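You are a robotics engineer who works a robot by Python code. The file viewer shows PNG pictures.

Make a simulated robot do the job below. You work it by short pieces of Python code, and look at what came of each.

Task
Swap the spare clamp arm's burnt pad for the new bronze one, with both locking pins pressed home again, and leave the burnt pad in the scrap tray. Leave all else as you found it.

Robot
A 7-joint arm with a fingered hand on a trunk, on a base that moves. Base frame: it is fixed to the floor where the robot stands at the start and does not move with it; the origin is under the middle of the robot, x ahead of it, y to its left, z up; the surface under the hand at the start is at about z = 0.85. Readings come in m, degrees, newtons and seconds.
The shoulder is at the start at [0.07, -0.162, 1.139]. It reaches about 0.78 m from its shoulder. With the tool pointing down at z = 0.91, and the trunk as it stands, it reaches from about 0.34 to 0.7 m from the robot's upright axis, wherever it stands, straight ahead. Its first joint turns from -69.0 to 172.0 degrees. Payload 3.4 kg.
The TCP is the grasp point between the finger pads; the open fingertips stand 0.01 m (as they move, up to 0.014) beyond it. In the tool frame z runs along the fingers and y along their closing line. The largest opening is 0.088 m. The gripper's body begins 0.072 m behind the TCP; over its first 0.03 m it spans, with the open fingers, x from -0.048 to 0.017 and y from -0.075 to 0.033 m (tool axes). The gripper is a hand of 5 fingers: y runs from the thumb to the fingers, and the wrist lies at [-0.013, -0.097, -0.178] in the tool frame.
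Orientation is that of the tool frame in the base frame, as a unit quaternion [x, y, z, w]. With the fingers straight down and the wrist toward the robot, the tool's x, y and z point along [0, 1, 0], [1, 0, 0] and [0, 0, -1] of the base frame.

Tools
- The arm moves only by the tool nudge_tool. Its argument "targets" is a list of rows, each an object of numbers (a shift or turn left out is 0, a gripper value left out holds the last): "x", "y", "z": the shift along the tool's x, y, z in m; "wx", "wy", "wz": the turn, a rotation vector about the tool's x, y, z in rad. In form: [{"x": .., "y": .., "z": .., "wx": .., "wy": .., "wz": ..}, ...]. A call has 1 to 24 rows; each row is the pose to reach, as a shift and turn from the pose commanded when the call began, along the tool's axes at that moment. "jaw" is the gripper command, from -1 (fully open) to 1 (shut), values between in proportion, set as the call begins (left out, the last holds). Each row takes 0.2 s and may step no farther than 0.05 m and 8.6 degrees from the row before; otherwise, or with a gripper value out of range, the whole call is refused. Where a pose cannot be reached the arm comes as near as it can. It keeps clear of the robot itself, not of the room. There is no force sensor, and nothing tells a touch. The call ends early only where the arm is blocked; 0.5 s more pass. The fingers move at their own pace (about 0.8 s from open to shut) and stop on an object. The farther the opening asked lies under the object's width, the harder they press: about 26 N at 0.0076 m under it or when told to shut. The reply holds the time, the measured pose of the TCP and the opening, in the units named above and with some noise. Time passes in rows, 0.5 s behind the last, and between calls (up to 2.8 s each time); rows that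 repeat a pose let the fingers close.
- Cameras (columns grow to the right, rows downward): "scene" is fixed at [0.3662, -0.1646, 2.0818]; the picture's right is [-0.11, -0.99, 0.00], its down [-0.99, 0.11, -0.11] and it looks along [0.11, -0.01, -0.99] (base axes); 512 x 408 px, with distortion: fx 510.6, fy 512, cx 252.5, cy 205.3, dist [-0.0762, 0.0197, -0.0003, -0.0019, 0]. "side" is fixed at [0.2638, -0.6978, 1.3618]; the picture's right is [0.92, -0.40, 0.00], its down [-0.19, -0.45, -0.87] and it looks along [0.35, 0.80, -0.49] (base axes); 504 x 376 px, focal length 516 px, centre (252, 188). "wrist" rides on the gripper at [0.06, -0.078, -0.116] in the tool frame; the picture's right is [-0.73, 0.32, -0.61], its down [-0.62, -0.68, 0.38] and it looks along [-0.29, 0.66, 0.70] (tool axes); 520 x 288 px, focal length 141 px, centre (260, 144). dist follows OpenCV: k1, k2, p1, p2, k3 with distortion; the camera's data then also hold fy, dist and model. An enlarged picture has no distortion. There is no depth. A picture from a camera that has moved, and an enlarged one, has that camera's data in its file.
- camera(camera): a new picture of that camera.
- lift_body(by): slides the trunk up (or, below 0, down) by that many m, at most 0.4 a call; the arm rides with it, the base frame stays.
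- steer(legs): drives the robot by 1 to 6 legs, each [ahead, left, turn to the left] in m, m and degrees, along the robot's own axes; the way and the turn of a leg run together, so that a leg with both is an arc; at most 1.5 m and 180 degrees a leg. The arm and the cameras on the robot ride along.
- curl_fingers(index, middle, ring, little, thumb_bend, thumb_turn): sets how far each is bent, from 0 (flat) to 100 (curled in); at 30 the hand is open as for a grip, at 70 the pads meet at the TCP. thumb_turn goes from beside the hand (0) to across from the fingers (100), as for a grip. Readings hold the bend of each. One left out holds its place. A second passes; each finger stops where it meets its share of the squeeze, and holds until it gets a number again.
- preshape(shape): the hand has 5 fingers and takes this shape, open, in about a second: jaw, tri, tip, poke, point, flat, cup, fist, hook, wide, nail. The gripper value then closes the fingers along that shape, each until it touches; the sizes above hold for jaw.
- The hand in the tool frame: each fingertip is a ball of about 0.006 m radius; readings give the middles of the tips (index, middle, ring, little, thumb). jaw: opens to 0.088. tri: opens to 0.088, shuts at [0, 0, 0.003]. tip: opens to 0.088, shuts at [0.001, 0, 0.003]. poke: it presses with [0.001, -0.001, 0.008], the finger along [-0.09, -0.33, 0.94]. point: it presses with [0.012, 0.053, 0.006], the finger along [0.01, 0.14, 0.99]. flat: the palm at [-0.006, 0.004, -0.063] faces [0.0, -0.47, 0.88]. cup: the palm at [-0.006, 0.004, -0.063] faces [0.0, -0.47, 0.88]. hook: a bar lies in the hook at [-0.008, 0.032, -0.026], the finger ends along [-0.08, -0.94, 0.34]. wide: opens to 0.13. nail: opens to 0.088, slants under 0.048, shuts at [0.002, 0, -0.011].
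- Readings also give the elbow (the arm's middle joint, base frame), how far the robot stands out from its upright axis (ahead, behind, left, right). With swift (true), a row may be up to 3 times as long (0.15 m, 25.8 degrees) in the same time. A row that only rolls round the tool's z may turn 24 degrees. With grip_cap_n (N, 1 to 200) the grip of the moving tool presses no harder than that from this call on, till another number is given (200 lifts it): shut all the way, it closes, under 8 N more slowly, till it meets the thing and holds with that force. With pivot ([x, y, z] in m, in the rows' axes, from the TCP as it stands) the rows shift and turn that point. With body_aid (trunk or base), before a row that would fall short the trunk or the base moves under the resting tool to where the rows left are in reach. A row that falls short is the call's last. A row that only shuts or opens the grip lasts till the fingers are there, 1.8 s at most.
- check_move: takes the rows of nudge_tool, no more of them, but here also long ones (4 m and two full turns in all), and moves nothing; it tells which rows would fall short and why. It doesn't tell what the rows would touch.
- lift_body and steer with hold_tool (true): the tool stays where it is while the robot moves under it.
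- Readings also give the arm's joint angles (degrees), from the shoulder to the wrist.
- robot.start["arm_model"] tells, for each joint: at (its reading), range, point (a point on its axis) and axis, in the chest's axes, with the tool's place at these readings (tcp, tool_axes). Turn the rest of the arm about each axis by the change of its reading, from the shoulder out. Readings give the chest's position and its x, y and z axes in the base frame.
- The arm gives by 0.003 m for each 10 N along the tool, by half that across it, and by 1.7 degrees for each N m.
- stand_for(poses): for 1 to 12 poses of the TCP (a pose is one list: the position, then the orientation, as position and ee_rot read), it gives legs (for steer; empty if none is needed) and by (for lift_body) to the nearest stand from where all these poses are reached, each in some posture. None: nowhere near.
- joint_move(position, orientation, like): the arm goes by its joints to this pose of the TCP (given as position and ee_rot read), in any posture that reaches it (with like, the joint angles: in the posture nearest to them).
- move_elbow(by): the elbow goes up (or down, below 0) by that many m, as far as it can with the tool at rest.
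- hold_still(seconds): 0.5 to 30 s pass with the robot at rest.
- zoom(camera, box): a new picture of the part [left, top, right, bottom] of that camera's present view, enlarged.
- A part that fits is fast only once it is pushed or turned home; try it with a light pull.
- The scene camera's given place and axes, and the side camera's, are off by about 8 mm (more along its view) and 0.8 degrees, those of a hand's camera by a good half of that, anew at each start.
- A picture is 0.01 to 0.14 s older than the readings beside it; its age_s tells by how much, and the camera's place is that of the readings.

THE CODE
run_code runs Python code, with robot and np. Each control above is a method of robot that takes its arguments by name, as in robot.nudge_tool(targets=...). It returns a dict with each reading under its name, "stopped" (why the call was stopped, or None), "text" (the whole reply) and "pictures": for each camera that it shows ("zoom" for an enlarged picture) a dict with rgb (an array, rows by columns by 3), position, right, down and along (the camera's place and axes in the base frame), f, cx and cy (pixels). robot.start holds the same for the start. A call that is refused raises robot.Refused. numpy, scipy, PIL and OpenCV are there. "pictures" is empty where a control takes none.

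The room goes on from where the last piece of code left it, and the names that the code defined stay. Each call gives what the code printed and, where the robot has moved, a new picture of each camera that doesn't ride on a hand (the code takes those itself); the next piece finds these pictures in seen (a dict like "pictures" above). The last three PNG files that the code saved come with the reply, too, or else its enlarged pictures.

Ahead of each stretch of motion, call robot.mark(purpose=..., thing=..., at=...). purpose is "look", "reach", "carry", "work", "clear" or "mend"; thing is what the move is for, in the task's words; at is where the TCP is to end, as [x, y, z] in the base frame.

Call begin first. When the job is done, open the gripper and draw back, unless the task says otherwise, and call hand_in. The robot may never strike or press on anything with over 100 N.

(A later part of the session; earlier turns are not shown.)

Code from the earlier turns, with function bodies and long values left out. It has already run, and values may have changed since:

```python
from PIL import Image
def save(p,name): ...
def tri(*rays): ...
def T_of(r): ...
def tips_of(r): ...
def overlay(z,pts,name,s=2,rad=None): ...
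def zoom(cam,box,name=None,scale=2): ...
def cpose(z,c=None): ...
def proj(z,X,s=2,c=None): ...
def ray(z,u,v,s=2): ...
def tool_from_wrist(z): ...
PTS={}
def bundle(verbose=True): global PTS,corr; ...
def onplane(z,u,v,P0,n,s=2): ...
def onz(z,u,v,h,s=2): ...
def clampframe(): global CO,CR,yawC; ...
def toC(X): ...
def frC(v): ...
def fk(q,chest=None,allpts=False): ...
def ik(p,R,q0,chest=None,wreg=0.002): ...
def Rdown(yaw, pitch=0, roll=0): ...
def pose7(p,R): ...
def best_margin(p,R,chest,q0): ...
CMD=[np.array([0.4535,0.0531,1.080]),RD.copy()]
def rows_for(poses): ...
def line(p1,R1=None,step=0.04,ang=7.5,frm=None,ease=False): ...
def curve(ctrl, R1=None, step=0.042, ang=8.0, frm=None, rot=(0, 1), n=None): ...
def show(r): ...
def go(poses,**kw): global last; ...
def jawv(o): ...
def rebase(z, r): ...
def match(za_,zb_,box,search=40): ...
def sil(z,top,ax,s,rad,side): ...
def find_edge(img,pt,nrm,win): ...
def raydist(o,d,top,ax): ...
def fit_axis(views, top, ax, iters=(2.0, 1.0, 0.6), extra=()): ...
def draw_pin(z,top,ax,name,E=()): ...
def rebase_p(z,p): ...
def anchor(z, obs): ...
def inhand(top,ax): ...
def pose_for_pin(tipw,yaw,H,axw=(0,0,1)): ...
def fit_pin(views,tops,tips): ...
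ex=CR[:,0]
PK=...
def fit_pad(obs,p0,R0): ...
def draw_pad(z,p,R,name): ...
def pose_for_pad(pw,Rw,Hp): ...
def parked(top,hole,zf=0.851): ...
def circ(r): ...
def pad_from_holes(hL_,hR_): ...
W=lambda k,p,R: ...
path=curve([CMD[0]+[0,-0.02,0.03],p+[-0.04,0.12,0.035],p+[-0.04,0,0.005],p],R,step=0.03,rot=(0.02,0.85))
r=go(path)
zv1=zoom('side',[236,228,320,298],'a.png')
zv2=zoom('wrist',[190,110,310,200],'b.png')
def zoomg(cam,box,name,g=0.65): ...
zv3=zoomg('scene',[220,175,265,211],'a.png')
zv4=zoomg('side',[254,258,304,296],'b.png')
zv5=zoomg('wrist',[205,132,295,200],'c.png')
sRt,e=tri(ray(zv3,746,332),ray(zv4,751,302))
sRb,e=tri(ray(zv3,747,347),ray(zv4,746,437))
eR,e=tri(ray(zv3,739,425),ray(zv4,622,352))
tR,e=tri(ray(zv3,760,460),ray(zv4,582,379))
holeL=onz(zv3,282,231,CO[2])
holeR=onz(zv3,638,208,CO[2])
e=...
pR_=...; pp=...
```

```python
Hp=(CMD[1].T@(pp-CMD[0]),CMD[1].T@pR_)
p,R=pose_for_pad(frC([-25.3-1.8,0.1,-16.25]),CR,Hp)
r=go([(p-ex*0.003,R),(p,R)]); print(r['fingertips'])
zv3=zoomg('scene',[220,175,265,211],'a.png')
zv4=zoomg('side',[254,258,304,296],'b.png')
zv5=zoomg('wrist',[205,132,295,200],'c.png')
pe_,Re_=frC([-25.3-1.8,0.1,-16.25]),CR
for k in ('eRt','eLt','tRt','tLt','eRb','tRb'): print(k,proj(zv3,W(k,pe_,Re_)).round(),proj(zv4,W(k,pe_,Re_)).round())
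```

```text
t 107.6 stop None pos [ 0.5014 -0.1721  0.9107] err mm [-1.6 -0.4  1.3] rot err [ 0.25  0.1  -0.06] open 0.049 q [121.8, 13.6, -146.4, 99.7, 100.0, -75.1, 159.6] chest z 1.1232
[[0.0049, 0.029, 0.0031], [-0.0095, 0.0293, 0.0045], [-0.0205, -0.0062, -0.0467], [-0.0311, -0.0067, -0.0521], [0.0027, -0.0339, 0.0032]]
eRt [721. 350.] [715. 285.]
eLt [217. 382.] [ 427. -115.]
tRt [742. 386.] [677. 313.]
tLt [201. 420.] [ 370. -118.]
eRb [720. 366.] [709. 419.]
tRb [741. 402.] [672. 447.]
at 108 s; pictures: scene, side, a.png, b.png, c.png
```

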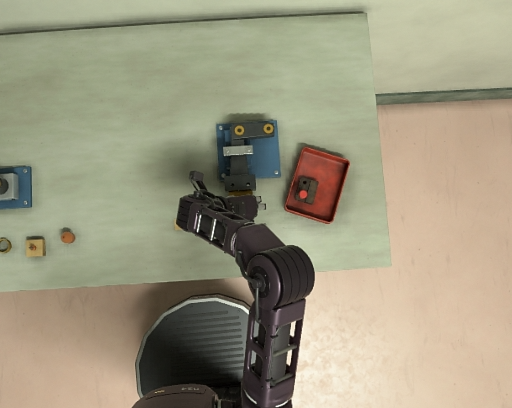

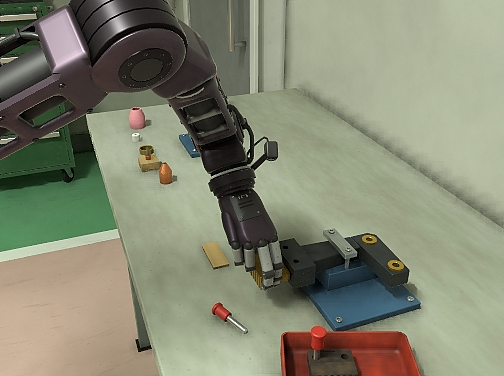

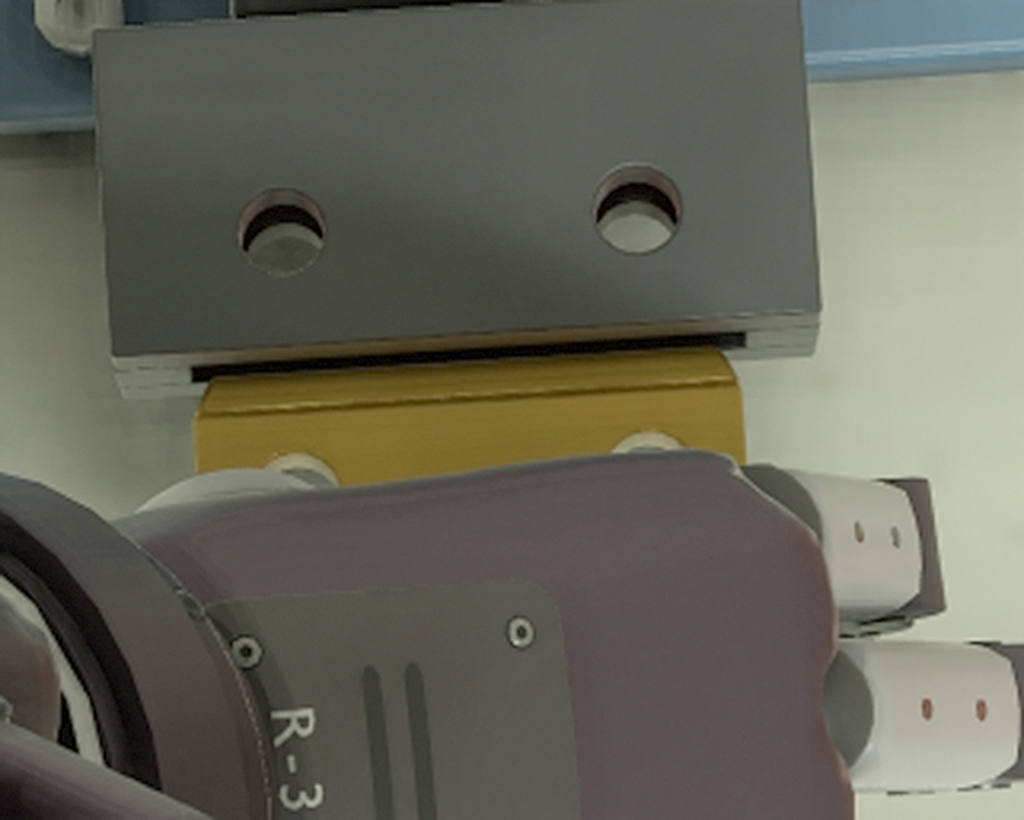

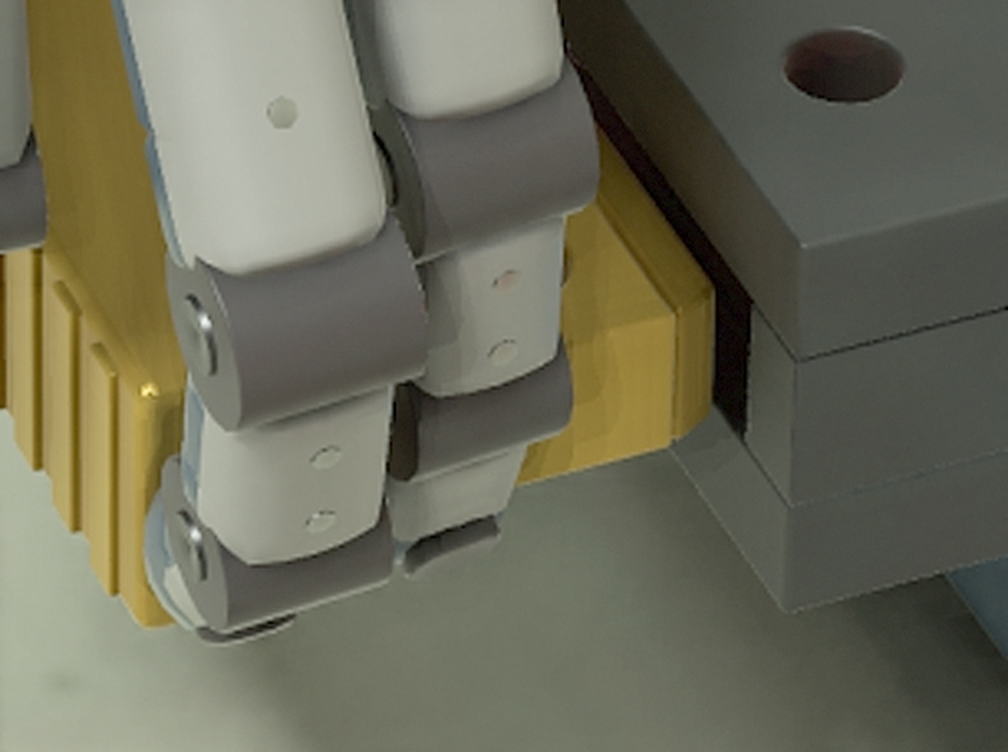

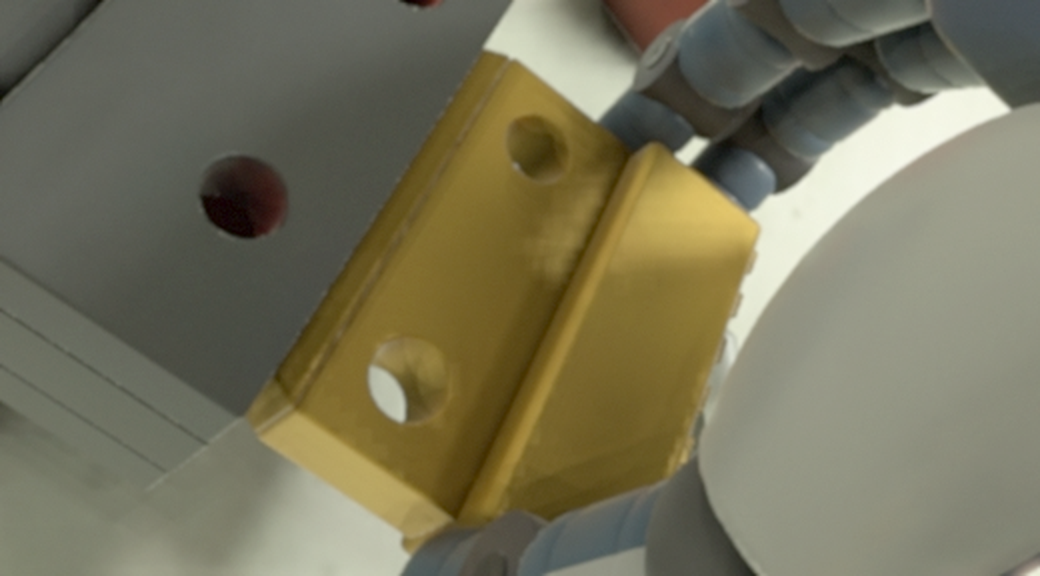

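```python
b=CMD[0]-CR[:,1]*0.00025
robot.mark(purpose='work',thing='new bronze pad',at=[float(v) for v in b+ex*0.0165])
r=go([(b+ex*d,CMD[1]) for d in (0.002,0.004,0.0065)]); print(r['fingertips'])
zv3=zoomg('scene',[220,175,265,211],'a.png')
zv4=zoomg('side',[254,258,304,296],'b.png')
zv5=zoomg('wrist',[205,132,295,200],'c.png')
```

```text
t 108.7 stop None pos [ 0.5095 -0.1737  0.9102] err mm [-0.  -1.6  0.8] rot err [ 0.25  0.1  -0.06] open 0.049 q [121.1, 13.6, -146.2, 97.6, 100.1, -75.4, 158.1] chest z 1.1232
[[0.0049, 0.029, 0.0031], [-0.0095, 0.0293, 0.0045], [-0.0205, -0.0062, -0.0467], [-0.0311, -0.0067, -0.0521], [0.0027, -0.0339, 0.0032]]
at 109 s; pictures: scene, side, a.png, b.png, c.png
```

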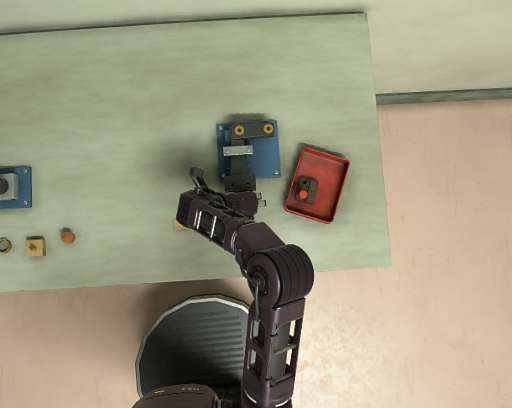

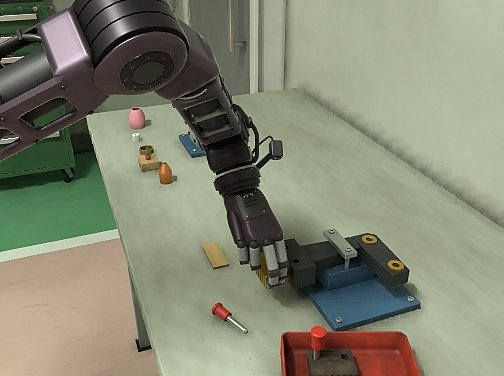

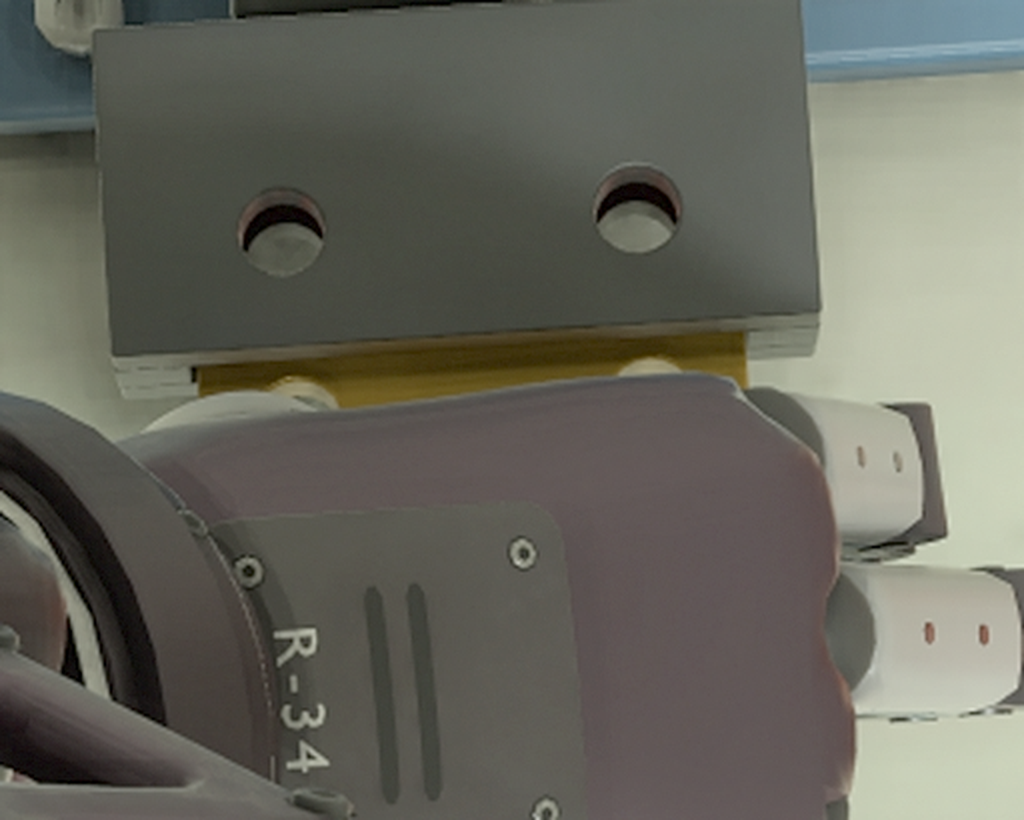

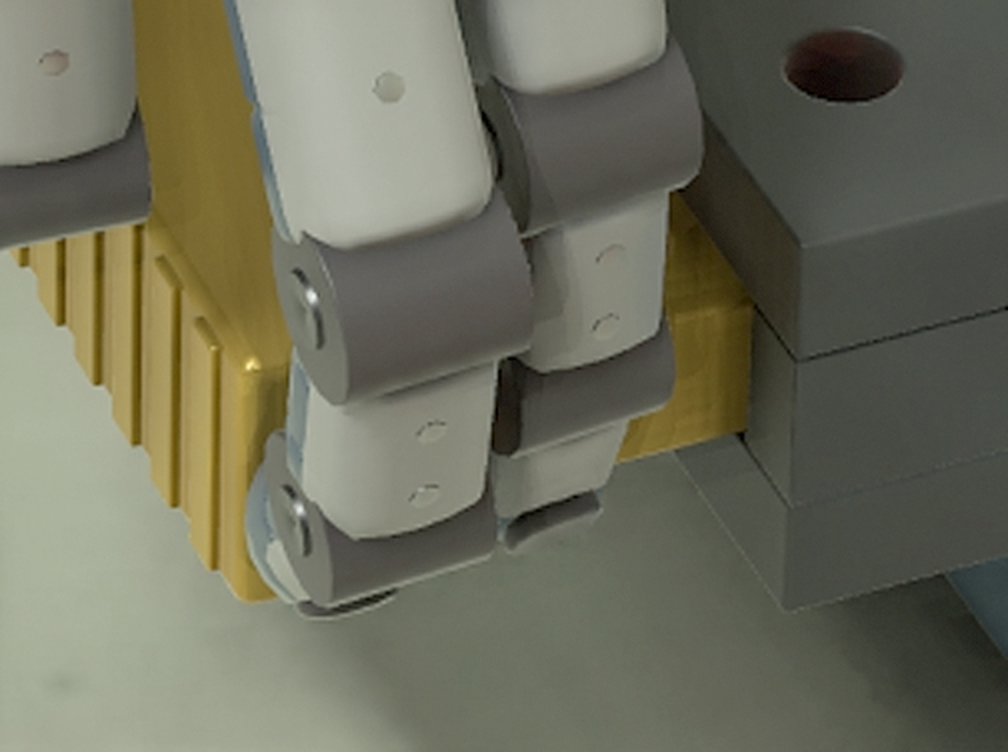

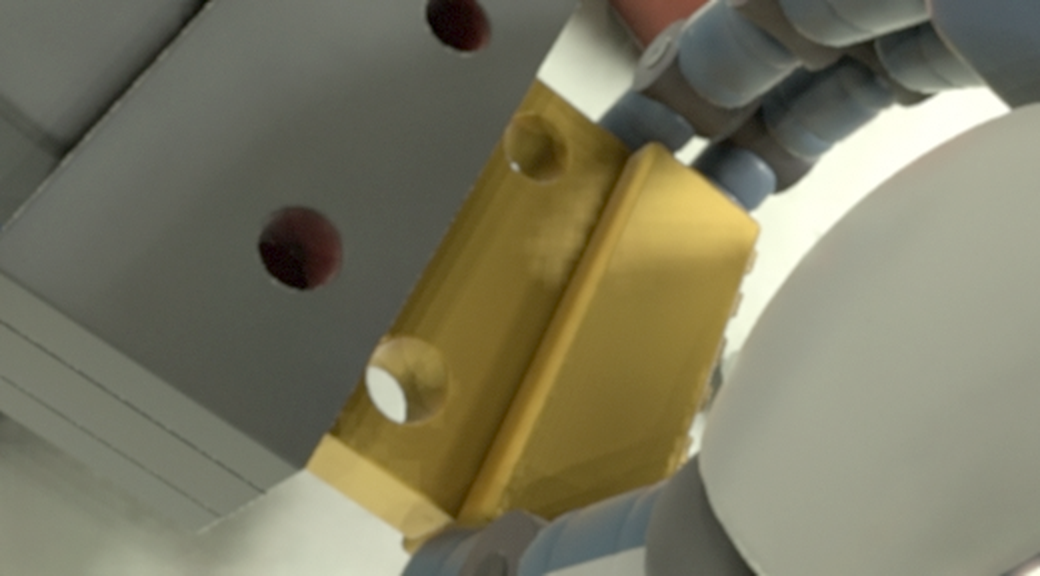

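```python
b=CMD[0]+CR[:,1]*0.0002
r=go([(b+ex*d,CMD[1]) for d in (0.003,0.0065,0.0103)]); print(r['fingertips'],[toC(t).round(1) for t in tips_of(r)[[0,1,4]]])
zv3=zoomg('scene',[220,175,265,211],'a.png')
zv4=zoomg('side',[254,258,304,296],'b.png')
zv5=zoomg('wrist',[205,132,295,200],'c.png')
print(toC(onplane(zv4,250,365,frC([0,-27.4,0]),CR[:,1])))
```

```text
t 109.8 stop None pos [ 0.5181 -0.1732  0.91  ] err mm [-1.7 -1.   0.6] rot err [ 0.25  0.1  -0.06] open 0.049 q [120.1, 13.2, -145.9, 94.6, 100.3, -75.9, 156.1] chest z 1.1232
[[0.0049, 0.029, 0.0031], [-0.0095, 0.0293, 0.0045], [-0.0205, -0.0062, -0.0467], [-0.0311, -0.0067, -0.0521], [0.0027, -0.0339, 0.0032]] [array([ -9.8, -32.2, -15.2]), array([-24. , -32.9, -17.9]), array([-13.7,  30.6, -15.3])]
[-38.2479 -27.4     -5.4626]
at 110 s; pictures: scene, side, a.png, b.png, c.png
```

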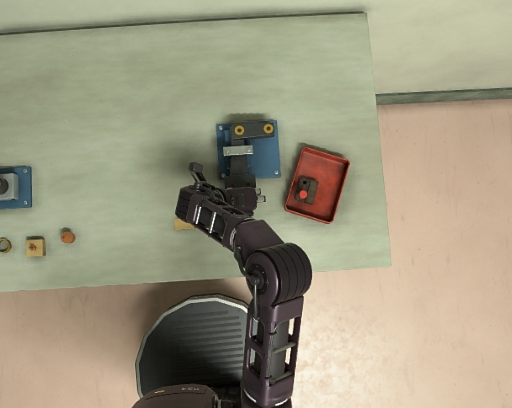

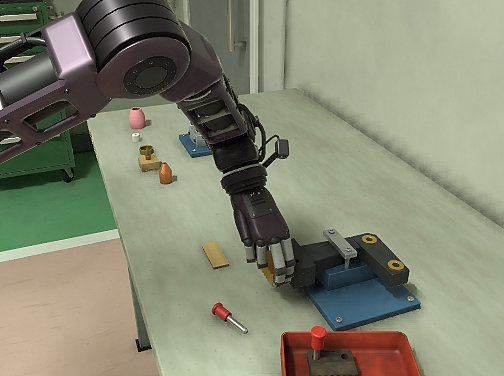

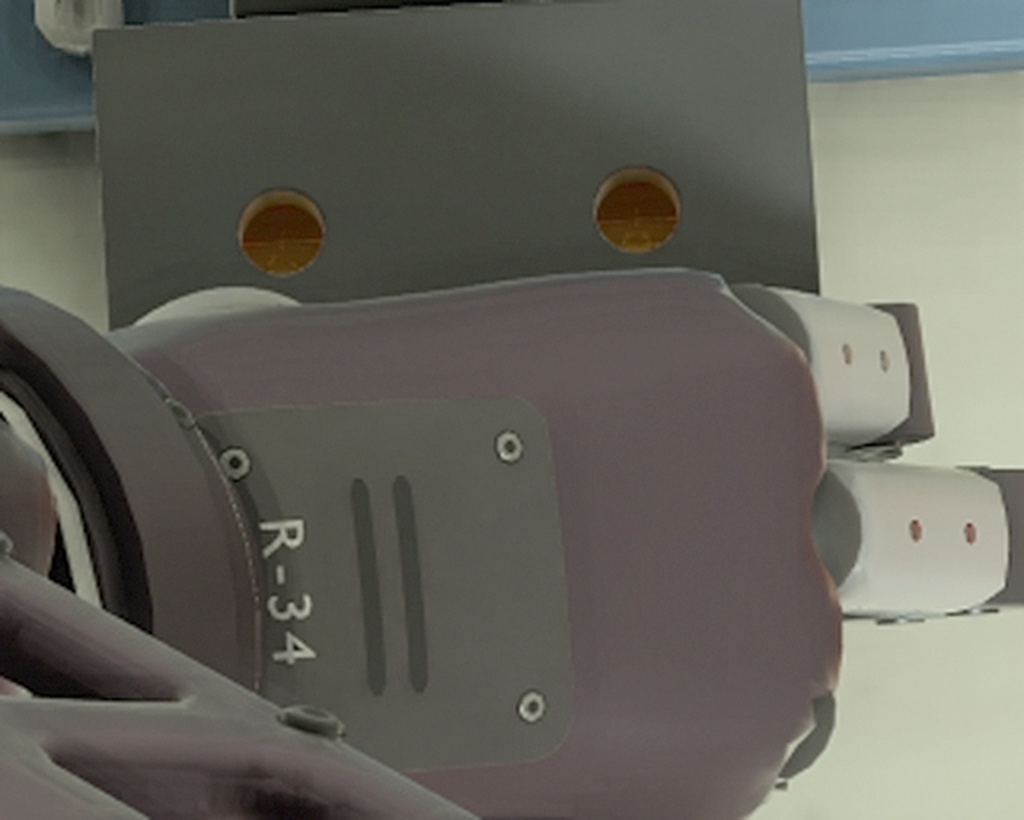

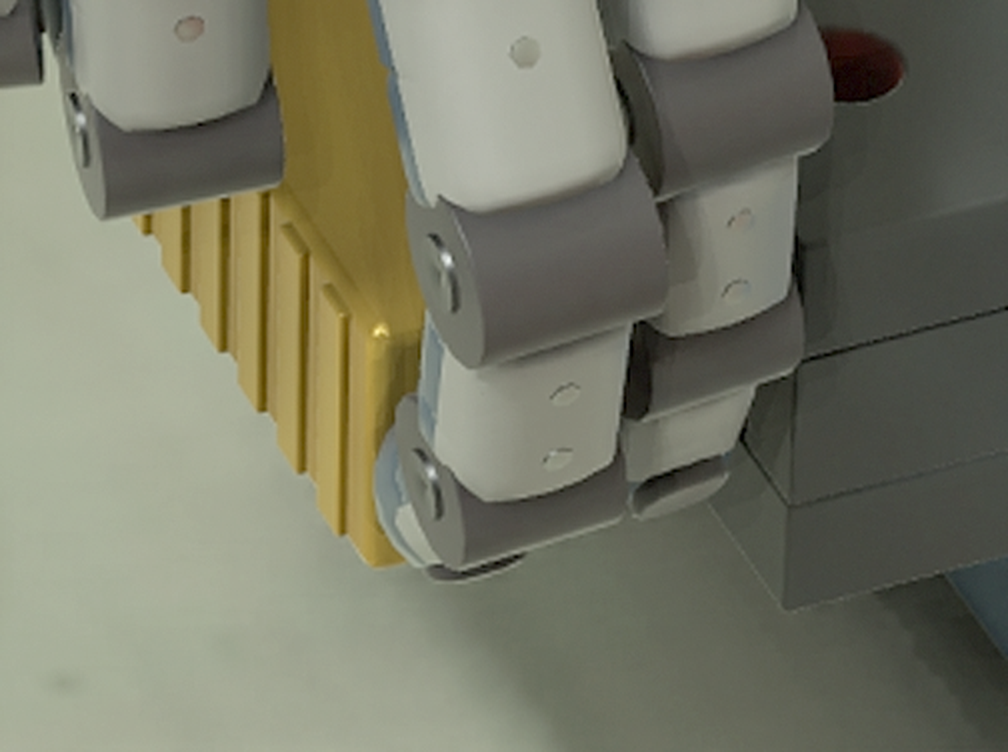

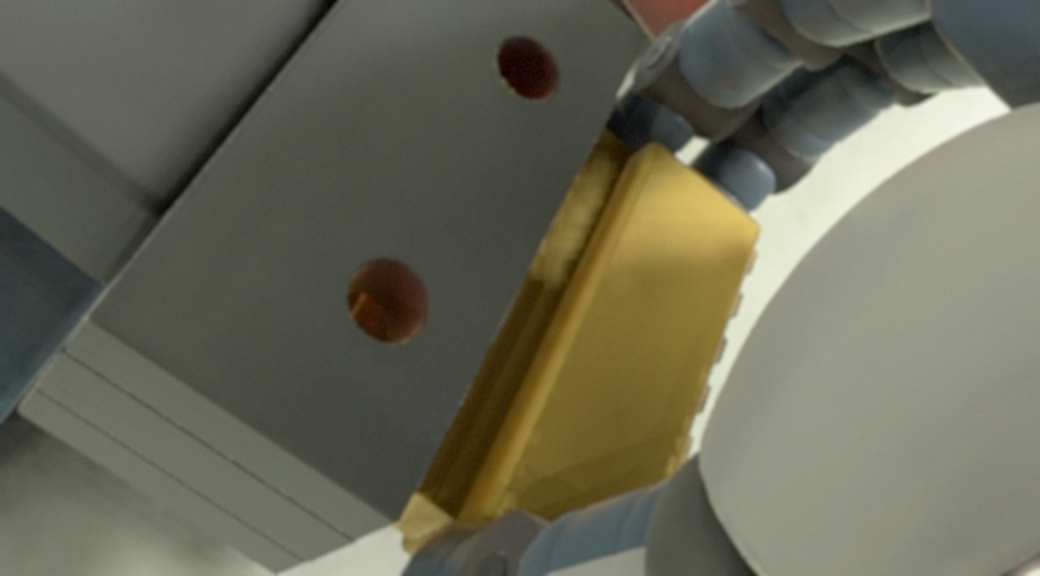

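```python
b=CMD[0].copy(); ey=CR[:,1]; Rc=CMD[1].copy()
back=b-ex*0.032
push0=back+ey*0.008; push1=push0+ex*0.0128
c=robot.check_move(targets=rows_for([(back,Rc),(push0,Rc),(push1,Rc)])); print(c['text']); assert 'every row' in c['text']
robot.mark(purpose='reach',thing='new bronze pad',at=[float(v) for v in push0])
r=go([(b,Rc),(b,Rc)]+line(back,step=0.016,ease=True),jaw=jawv(0.070)); print([toC(t).round(1) for t in tips_of(r)[[0,1,4]]])
zw_=zoomg('side',[244,250,304,296],'c.png')
```

```text
every row is in reach
fingertips at the last pose, as now bent (base frame): [[0.505, -0.194, 0.908], [0.49, -0.194, 0.906], [0.475, -0.158, 0.955], [0.464, -0.157, 0.96], [0.502, -0.13, 0.908]]
t 111.8 stop None pos [ 0.4881 -0.172   0.9103] err mm [ 0.3 -0.7  0.9] rot err [ 0.13 -0.13  0.16] open 0.071 q [122.7, 14.6, -146.0, 103.6, 98.9, -75.3, 162.6] chest z 1.123
[array([-37.3, -44.1, -14.5]), array([-52.6, -43.9, -16.2]), array([-46. ,  38. , -14.8])]
at 112 s; pictures: scene, side, c.png
```

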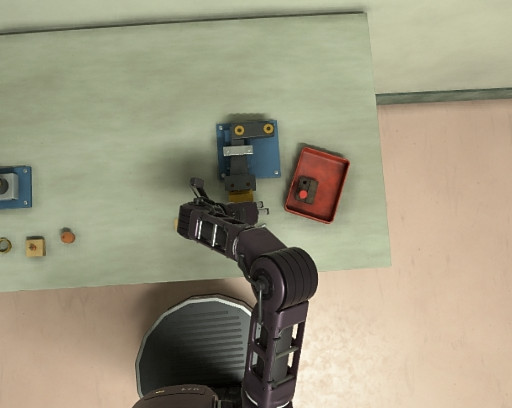

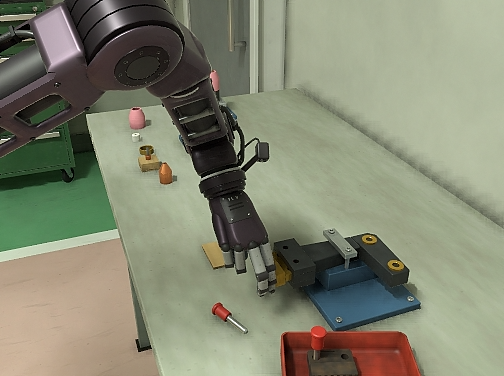

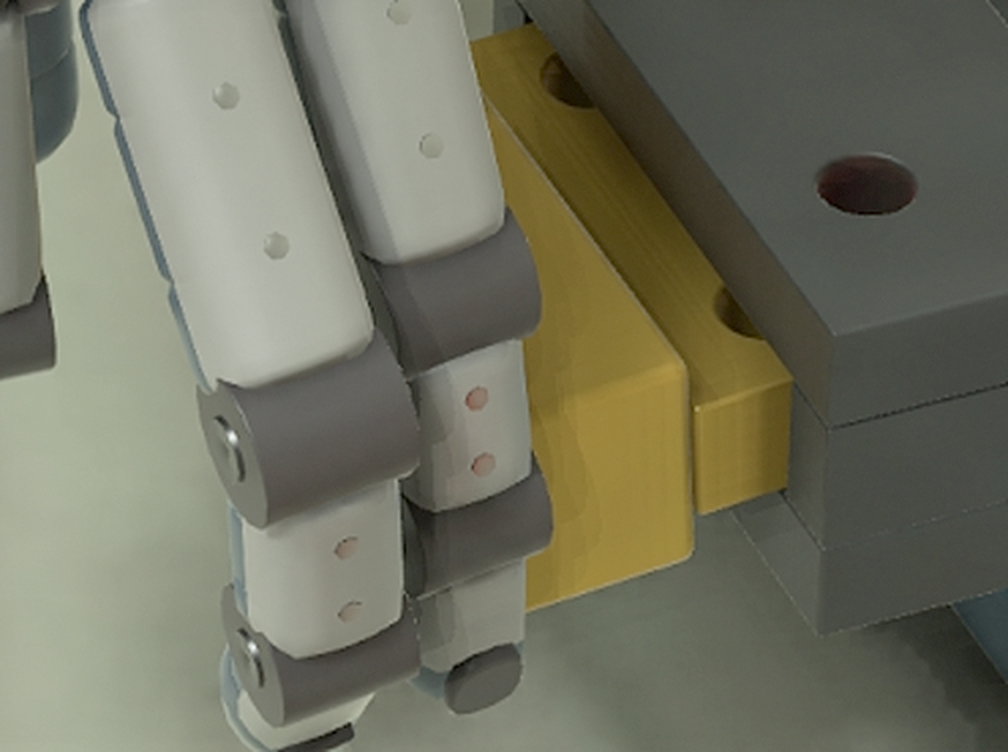

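```python
Pside=frC([0,-27.6,0])
print([toC(onplane(zw_,*uv,Pside,ey)).round(1) for uv in ((686,366),(692,552),(530,609),(698,406))])
p0_=push0-ex*0.0015; push1=push0+ex*0.0118
robot.mark(purpose='work',thing='new bronze pad',at=[float(v) for v in push1])
r=go([(back-ex*0.0015+ey*0.003,Rc),(p0_-ey*0.002,Rc),(p0_,Rc),(p0_+ex*0.001,Rc)]+line(push1,Rc,step=0.003,frm=(p0_+ex*0.001,Rc)),jaw=jawv(0.006)); print(r['fingertips'],[toC(t).round(1) for t in tips_of(r)[[0,1,4]]])
zv3=zoomg('scene',[220,175,265,211],'a.png')
zw_=zoomg('side',[244,250,304,296],'b.png')
zv5=zoomg('wrist',[205,132,295,200],'c.png')
```

```text
[array([ -9.8, -27.6,  -6.5]), array([ -8.6, -27.6, -26.9]), array([-23.7, -27.6, -28.6]), array([ -8.6, -27.6, -11.1])]
t 114.0 stop None pos [ 0.4976 -0.165   0.9106] err mm [-2.3 -1.4  1.2] rot err [0.25 0.1  0.05] open 0.0053 q [121.3, 13.4, -145.0, 100.0, 99.8, -76.2, 160.8] chest z 1.123
[[0.0064, 0.0078, 0.003], [-0.0075, 0.0094, 0.003], [-0.0205, -0.0062, -0.0467], [-0.0311, -0.0067, -0.0521], [0.0008, -0.0099, 0.0034]] [array([-29.6,  -3.4, -14.3]), array([-43.4,  -5.4, -15.5]), array([-35.7,  14.2, -15.1])]
at 114 s; pictures: scene, side, a.png, b.png, c.png
```

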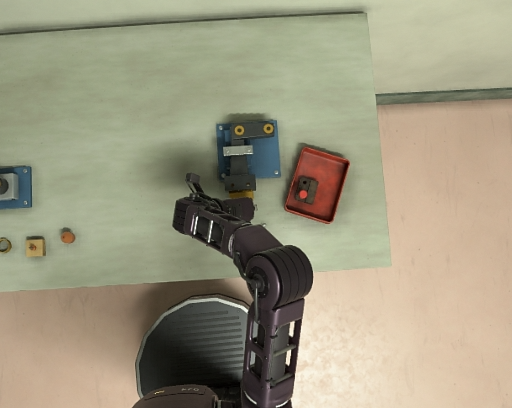

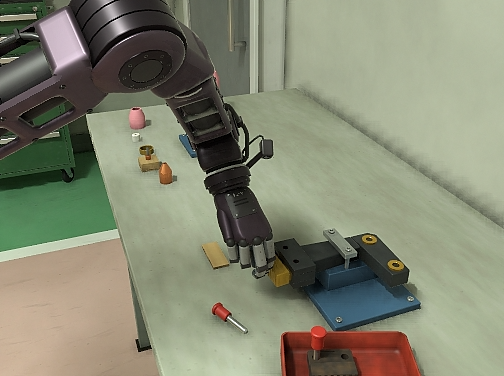

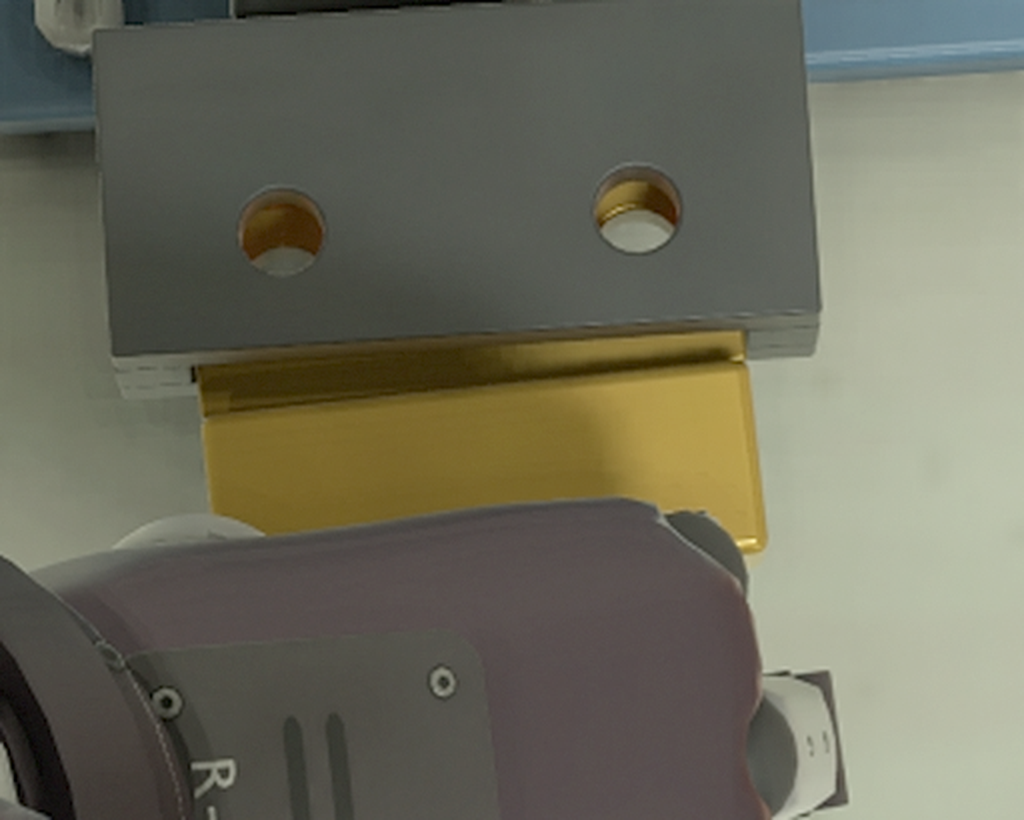

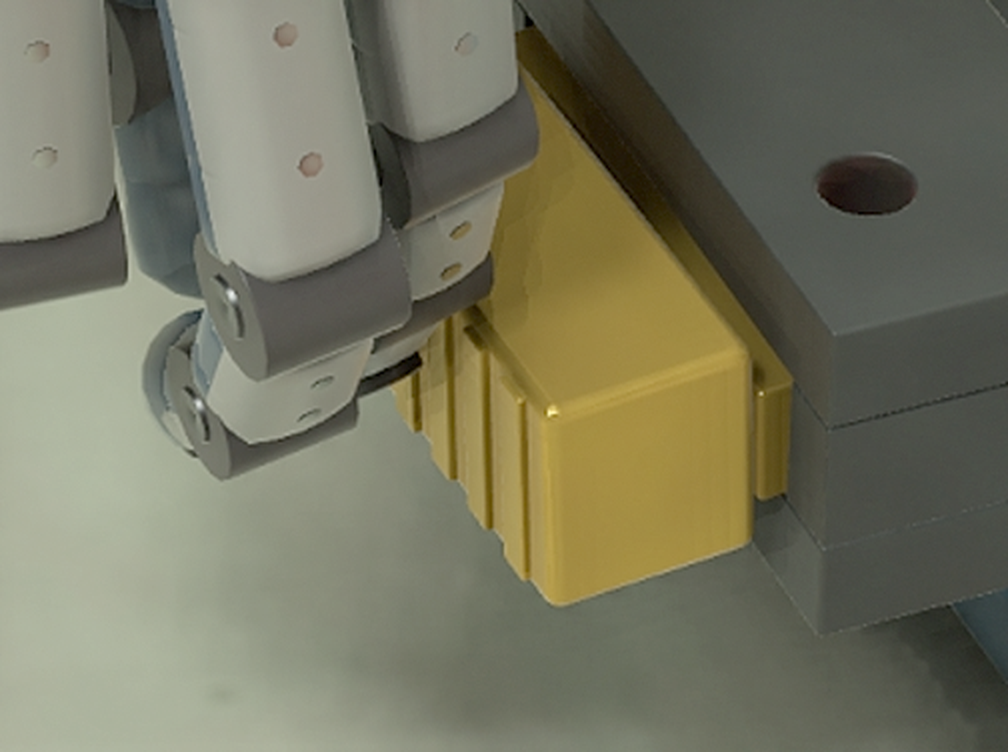

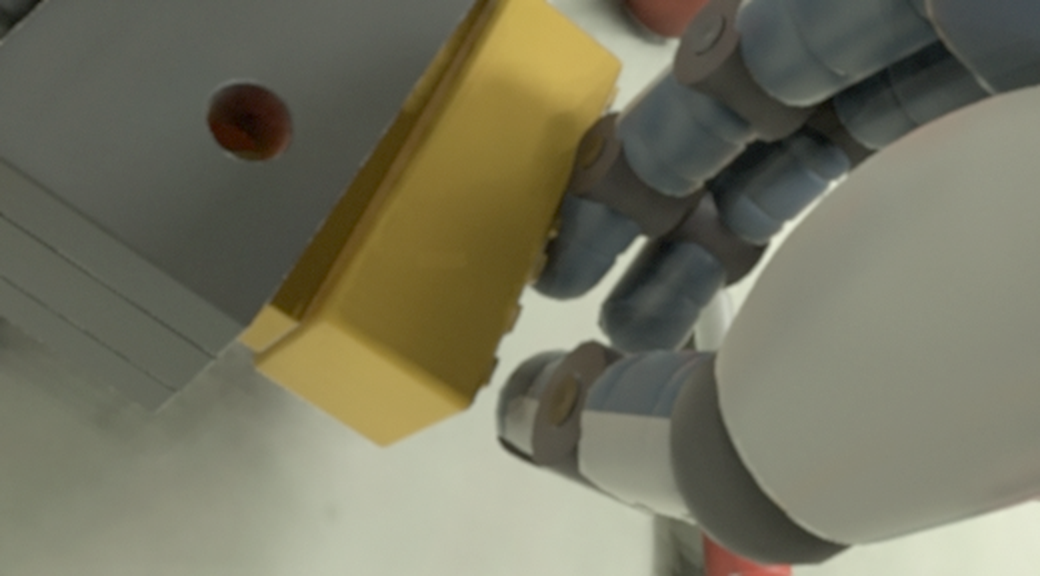

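```python
b=CMD[0].copy()
tgt=b+ey*0.009+ex*0.0034
robot.mark(purpose='work',thing='new bronze pad',at=[float(v) for v in tgt])
r=go([(b+ey*0.004-ex*0.0008,Rc),(b+ey*0.009-ex*0.0005,Rc),(b+ey*0.009+ex*0.0017,Rc),(tgt,Rc)]); print(r['fingertips'],[toC(t).round(1) for t in tips_of(r)[[0,1,4]]])
zv3=zoomg('scene',[220,175,265,211],'a.png')
zw_=zoomg('side',[244,250,304,296],'b.png')
zv5=zoomg('wrist',[205,132,295,200],'c.png')
```

```text
t 115.3 stop None pos [ 0.5023 -0.1552  0.9118] err mm [-1.2 -0.5  2.4] rot err [ 0.14  0.1  -0.18] open 0.0057 q [121.3, 11.4, -145.1, 98.4, 101.6, -76.0, 160.2] chest z 1.1221
[[0.0085, 0.0101, 0.0032], [-0.0075, 0.0094, 0.003], [-0.0205, -0.0062, -0.0467], [-0.0311, -0.0067, -0.0521], [0.0008, -0.0099, 0.0034]] [array([-23.1,   4.3, -13.1]), array([-39. ,   4.6, -14.3]), array([-31.2,  24.1, -14. ])]
at 115 s; pictures: scene, side, a.png, b.png, c.png
```

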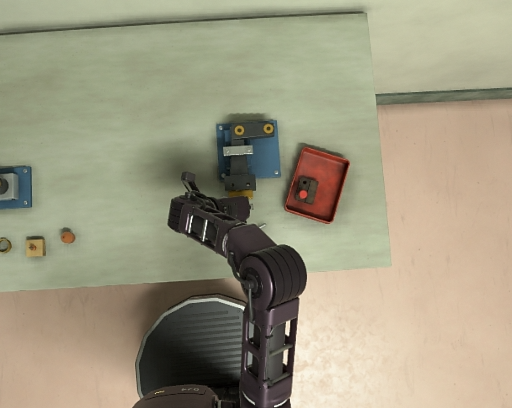

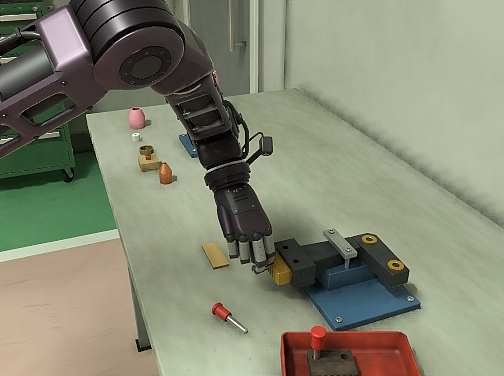

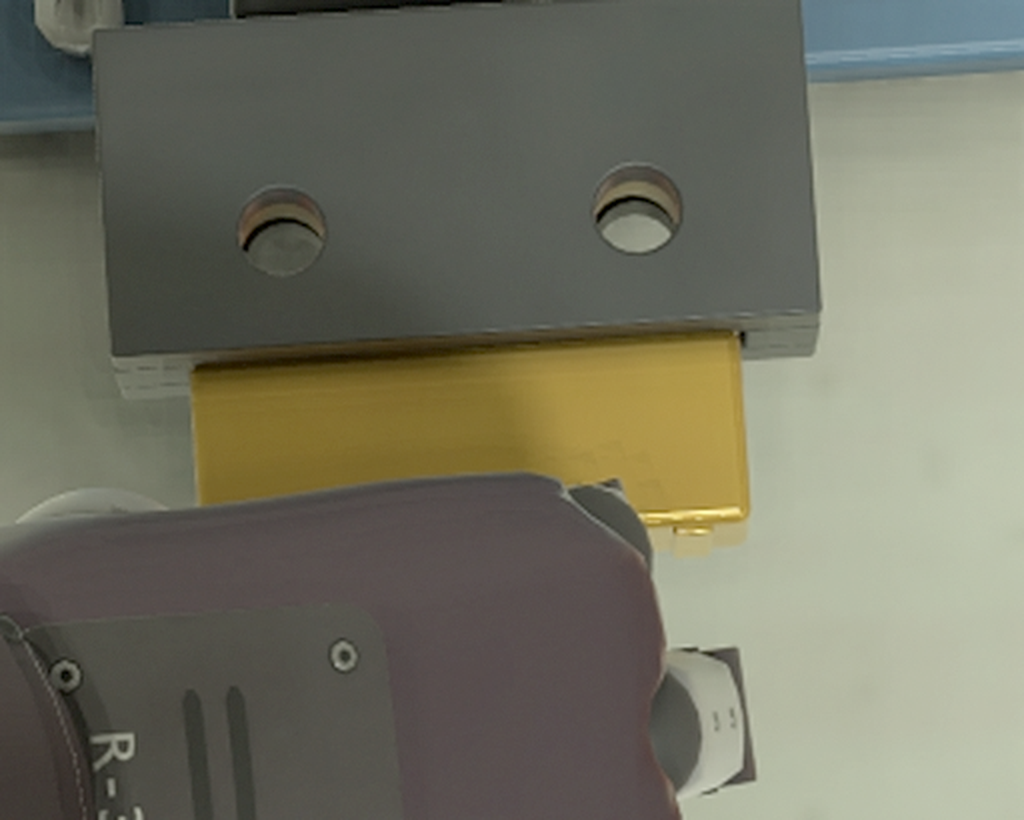

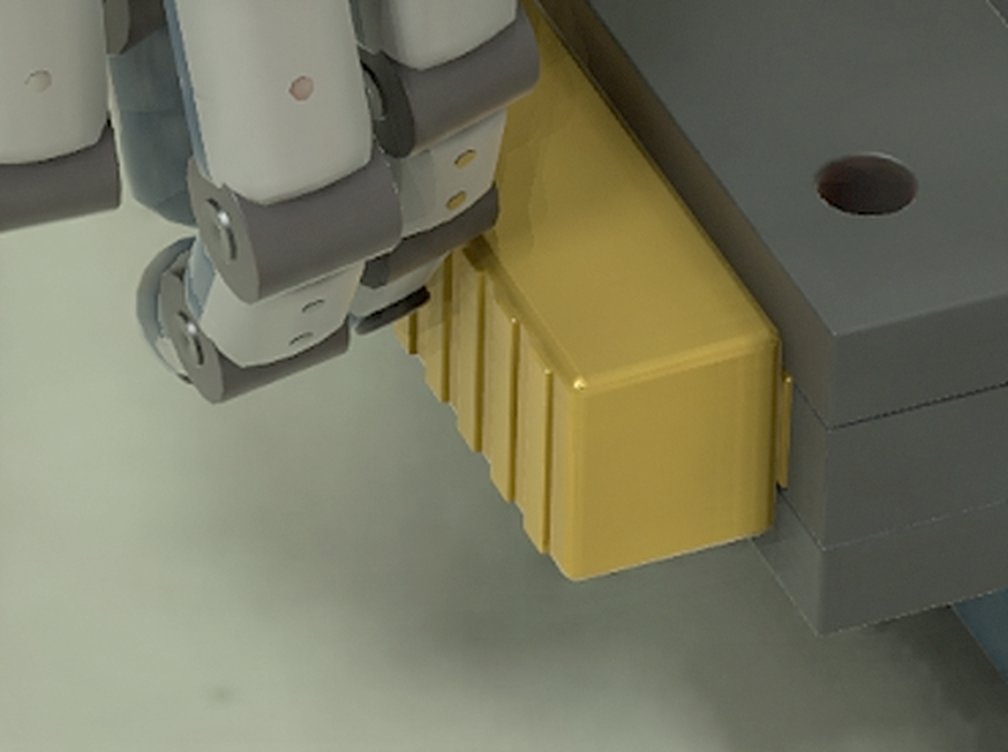

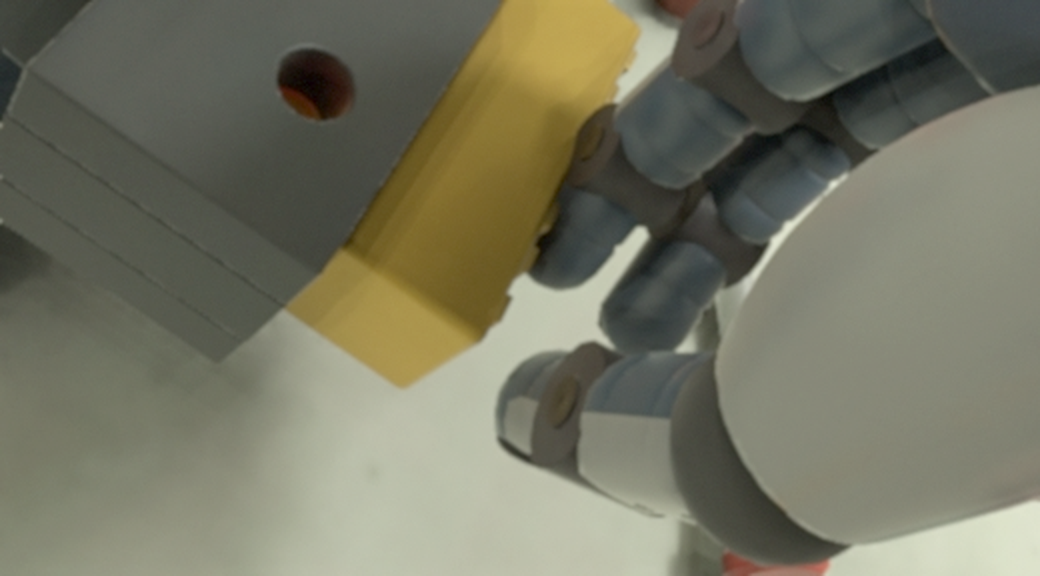

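```python
print([toC(onplane(zw_,*uv,Pside,ey)).round(1) for uv in ((579,388),(574,580),(778,338),(772,527))])
zx1=zoom('side',[290,315,370,376],'a.png')
zx2=zoom('scene',[280,160,340,215],'b.png')
zx3=zoom('side',[200,290,265,342],'c.png')
```

```text
[array([-19.8, -27.6,  -6. ]), array([-19.7, -27.6, -26.6]), array([ -1.3, -27.6,  -5.9]), array([ -1. , -27.6, -26.4])]
at 115 s; pictures: a.png, b.png, c.png
```

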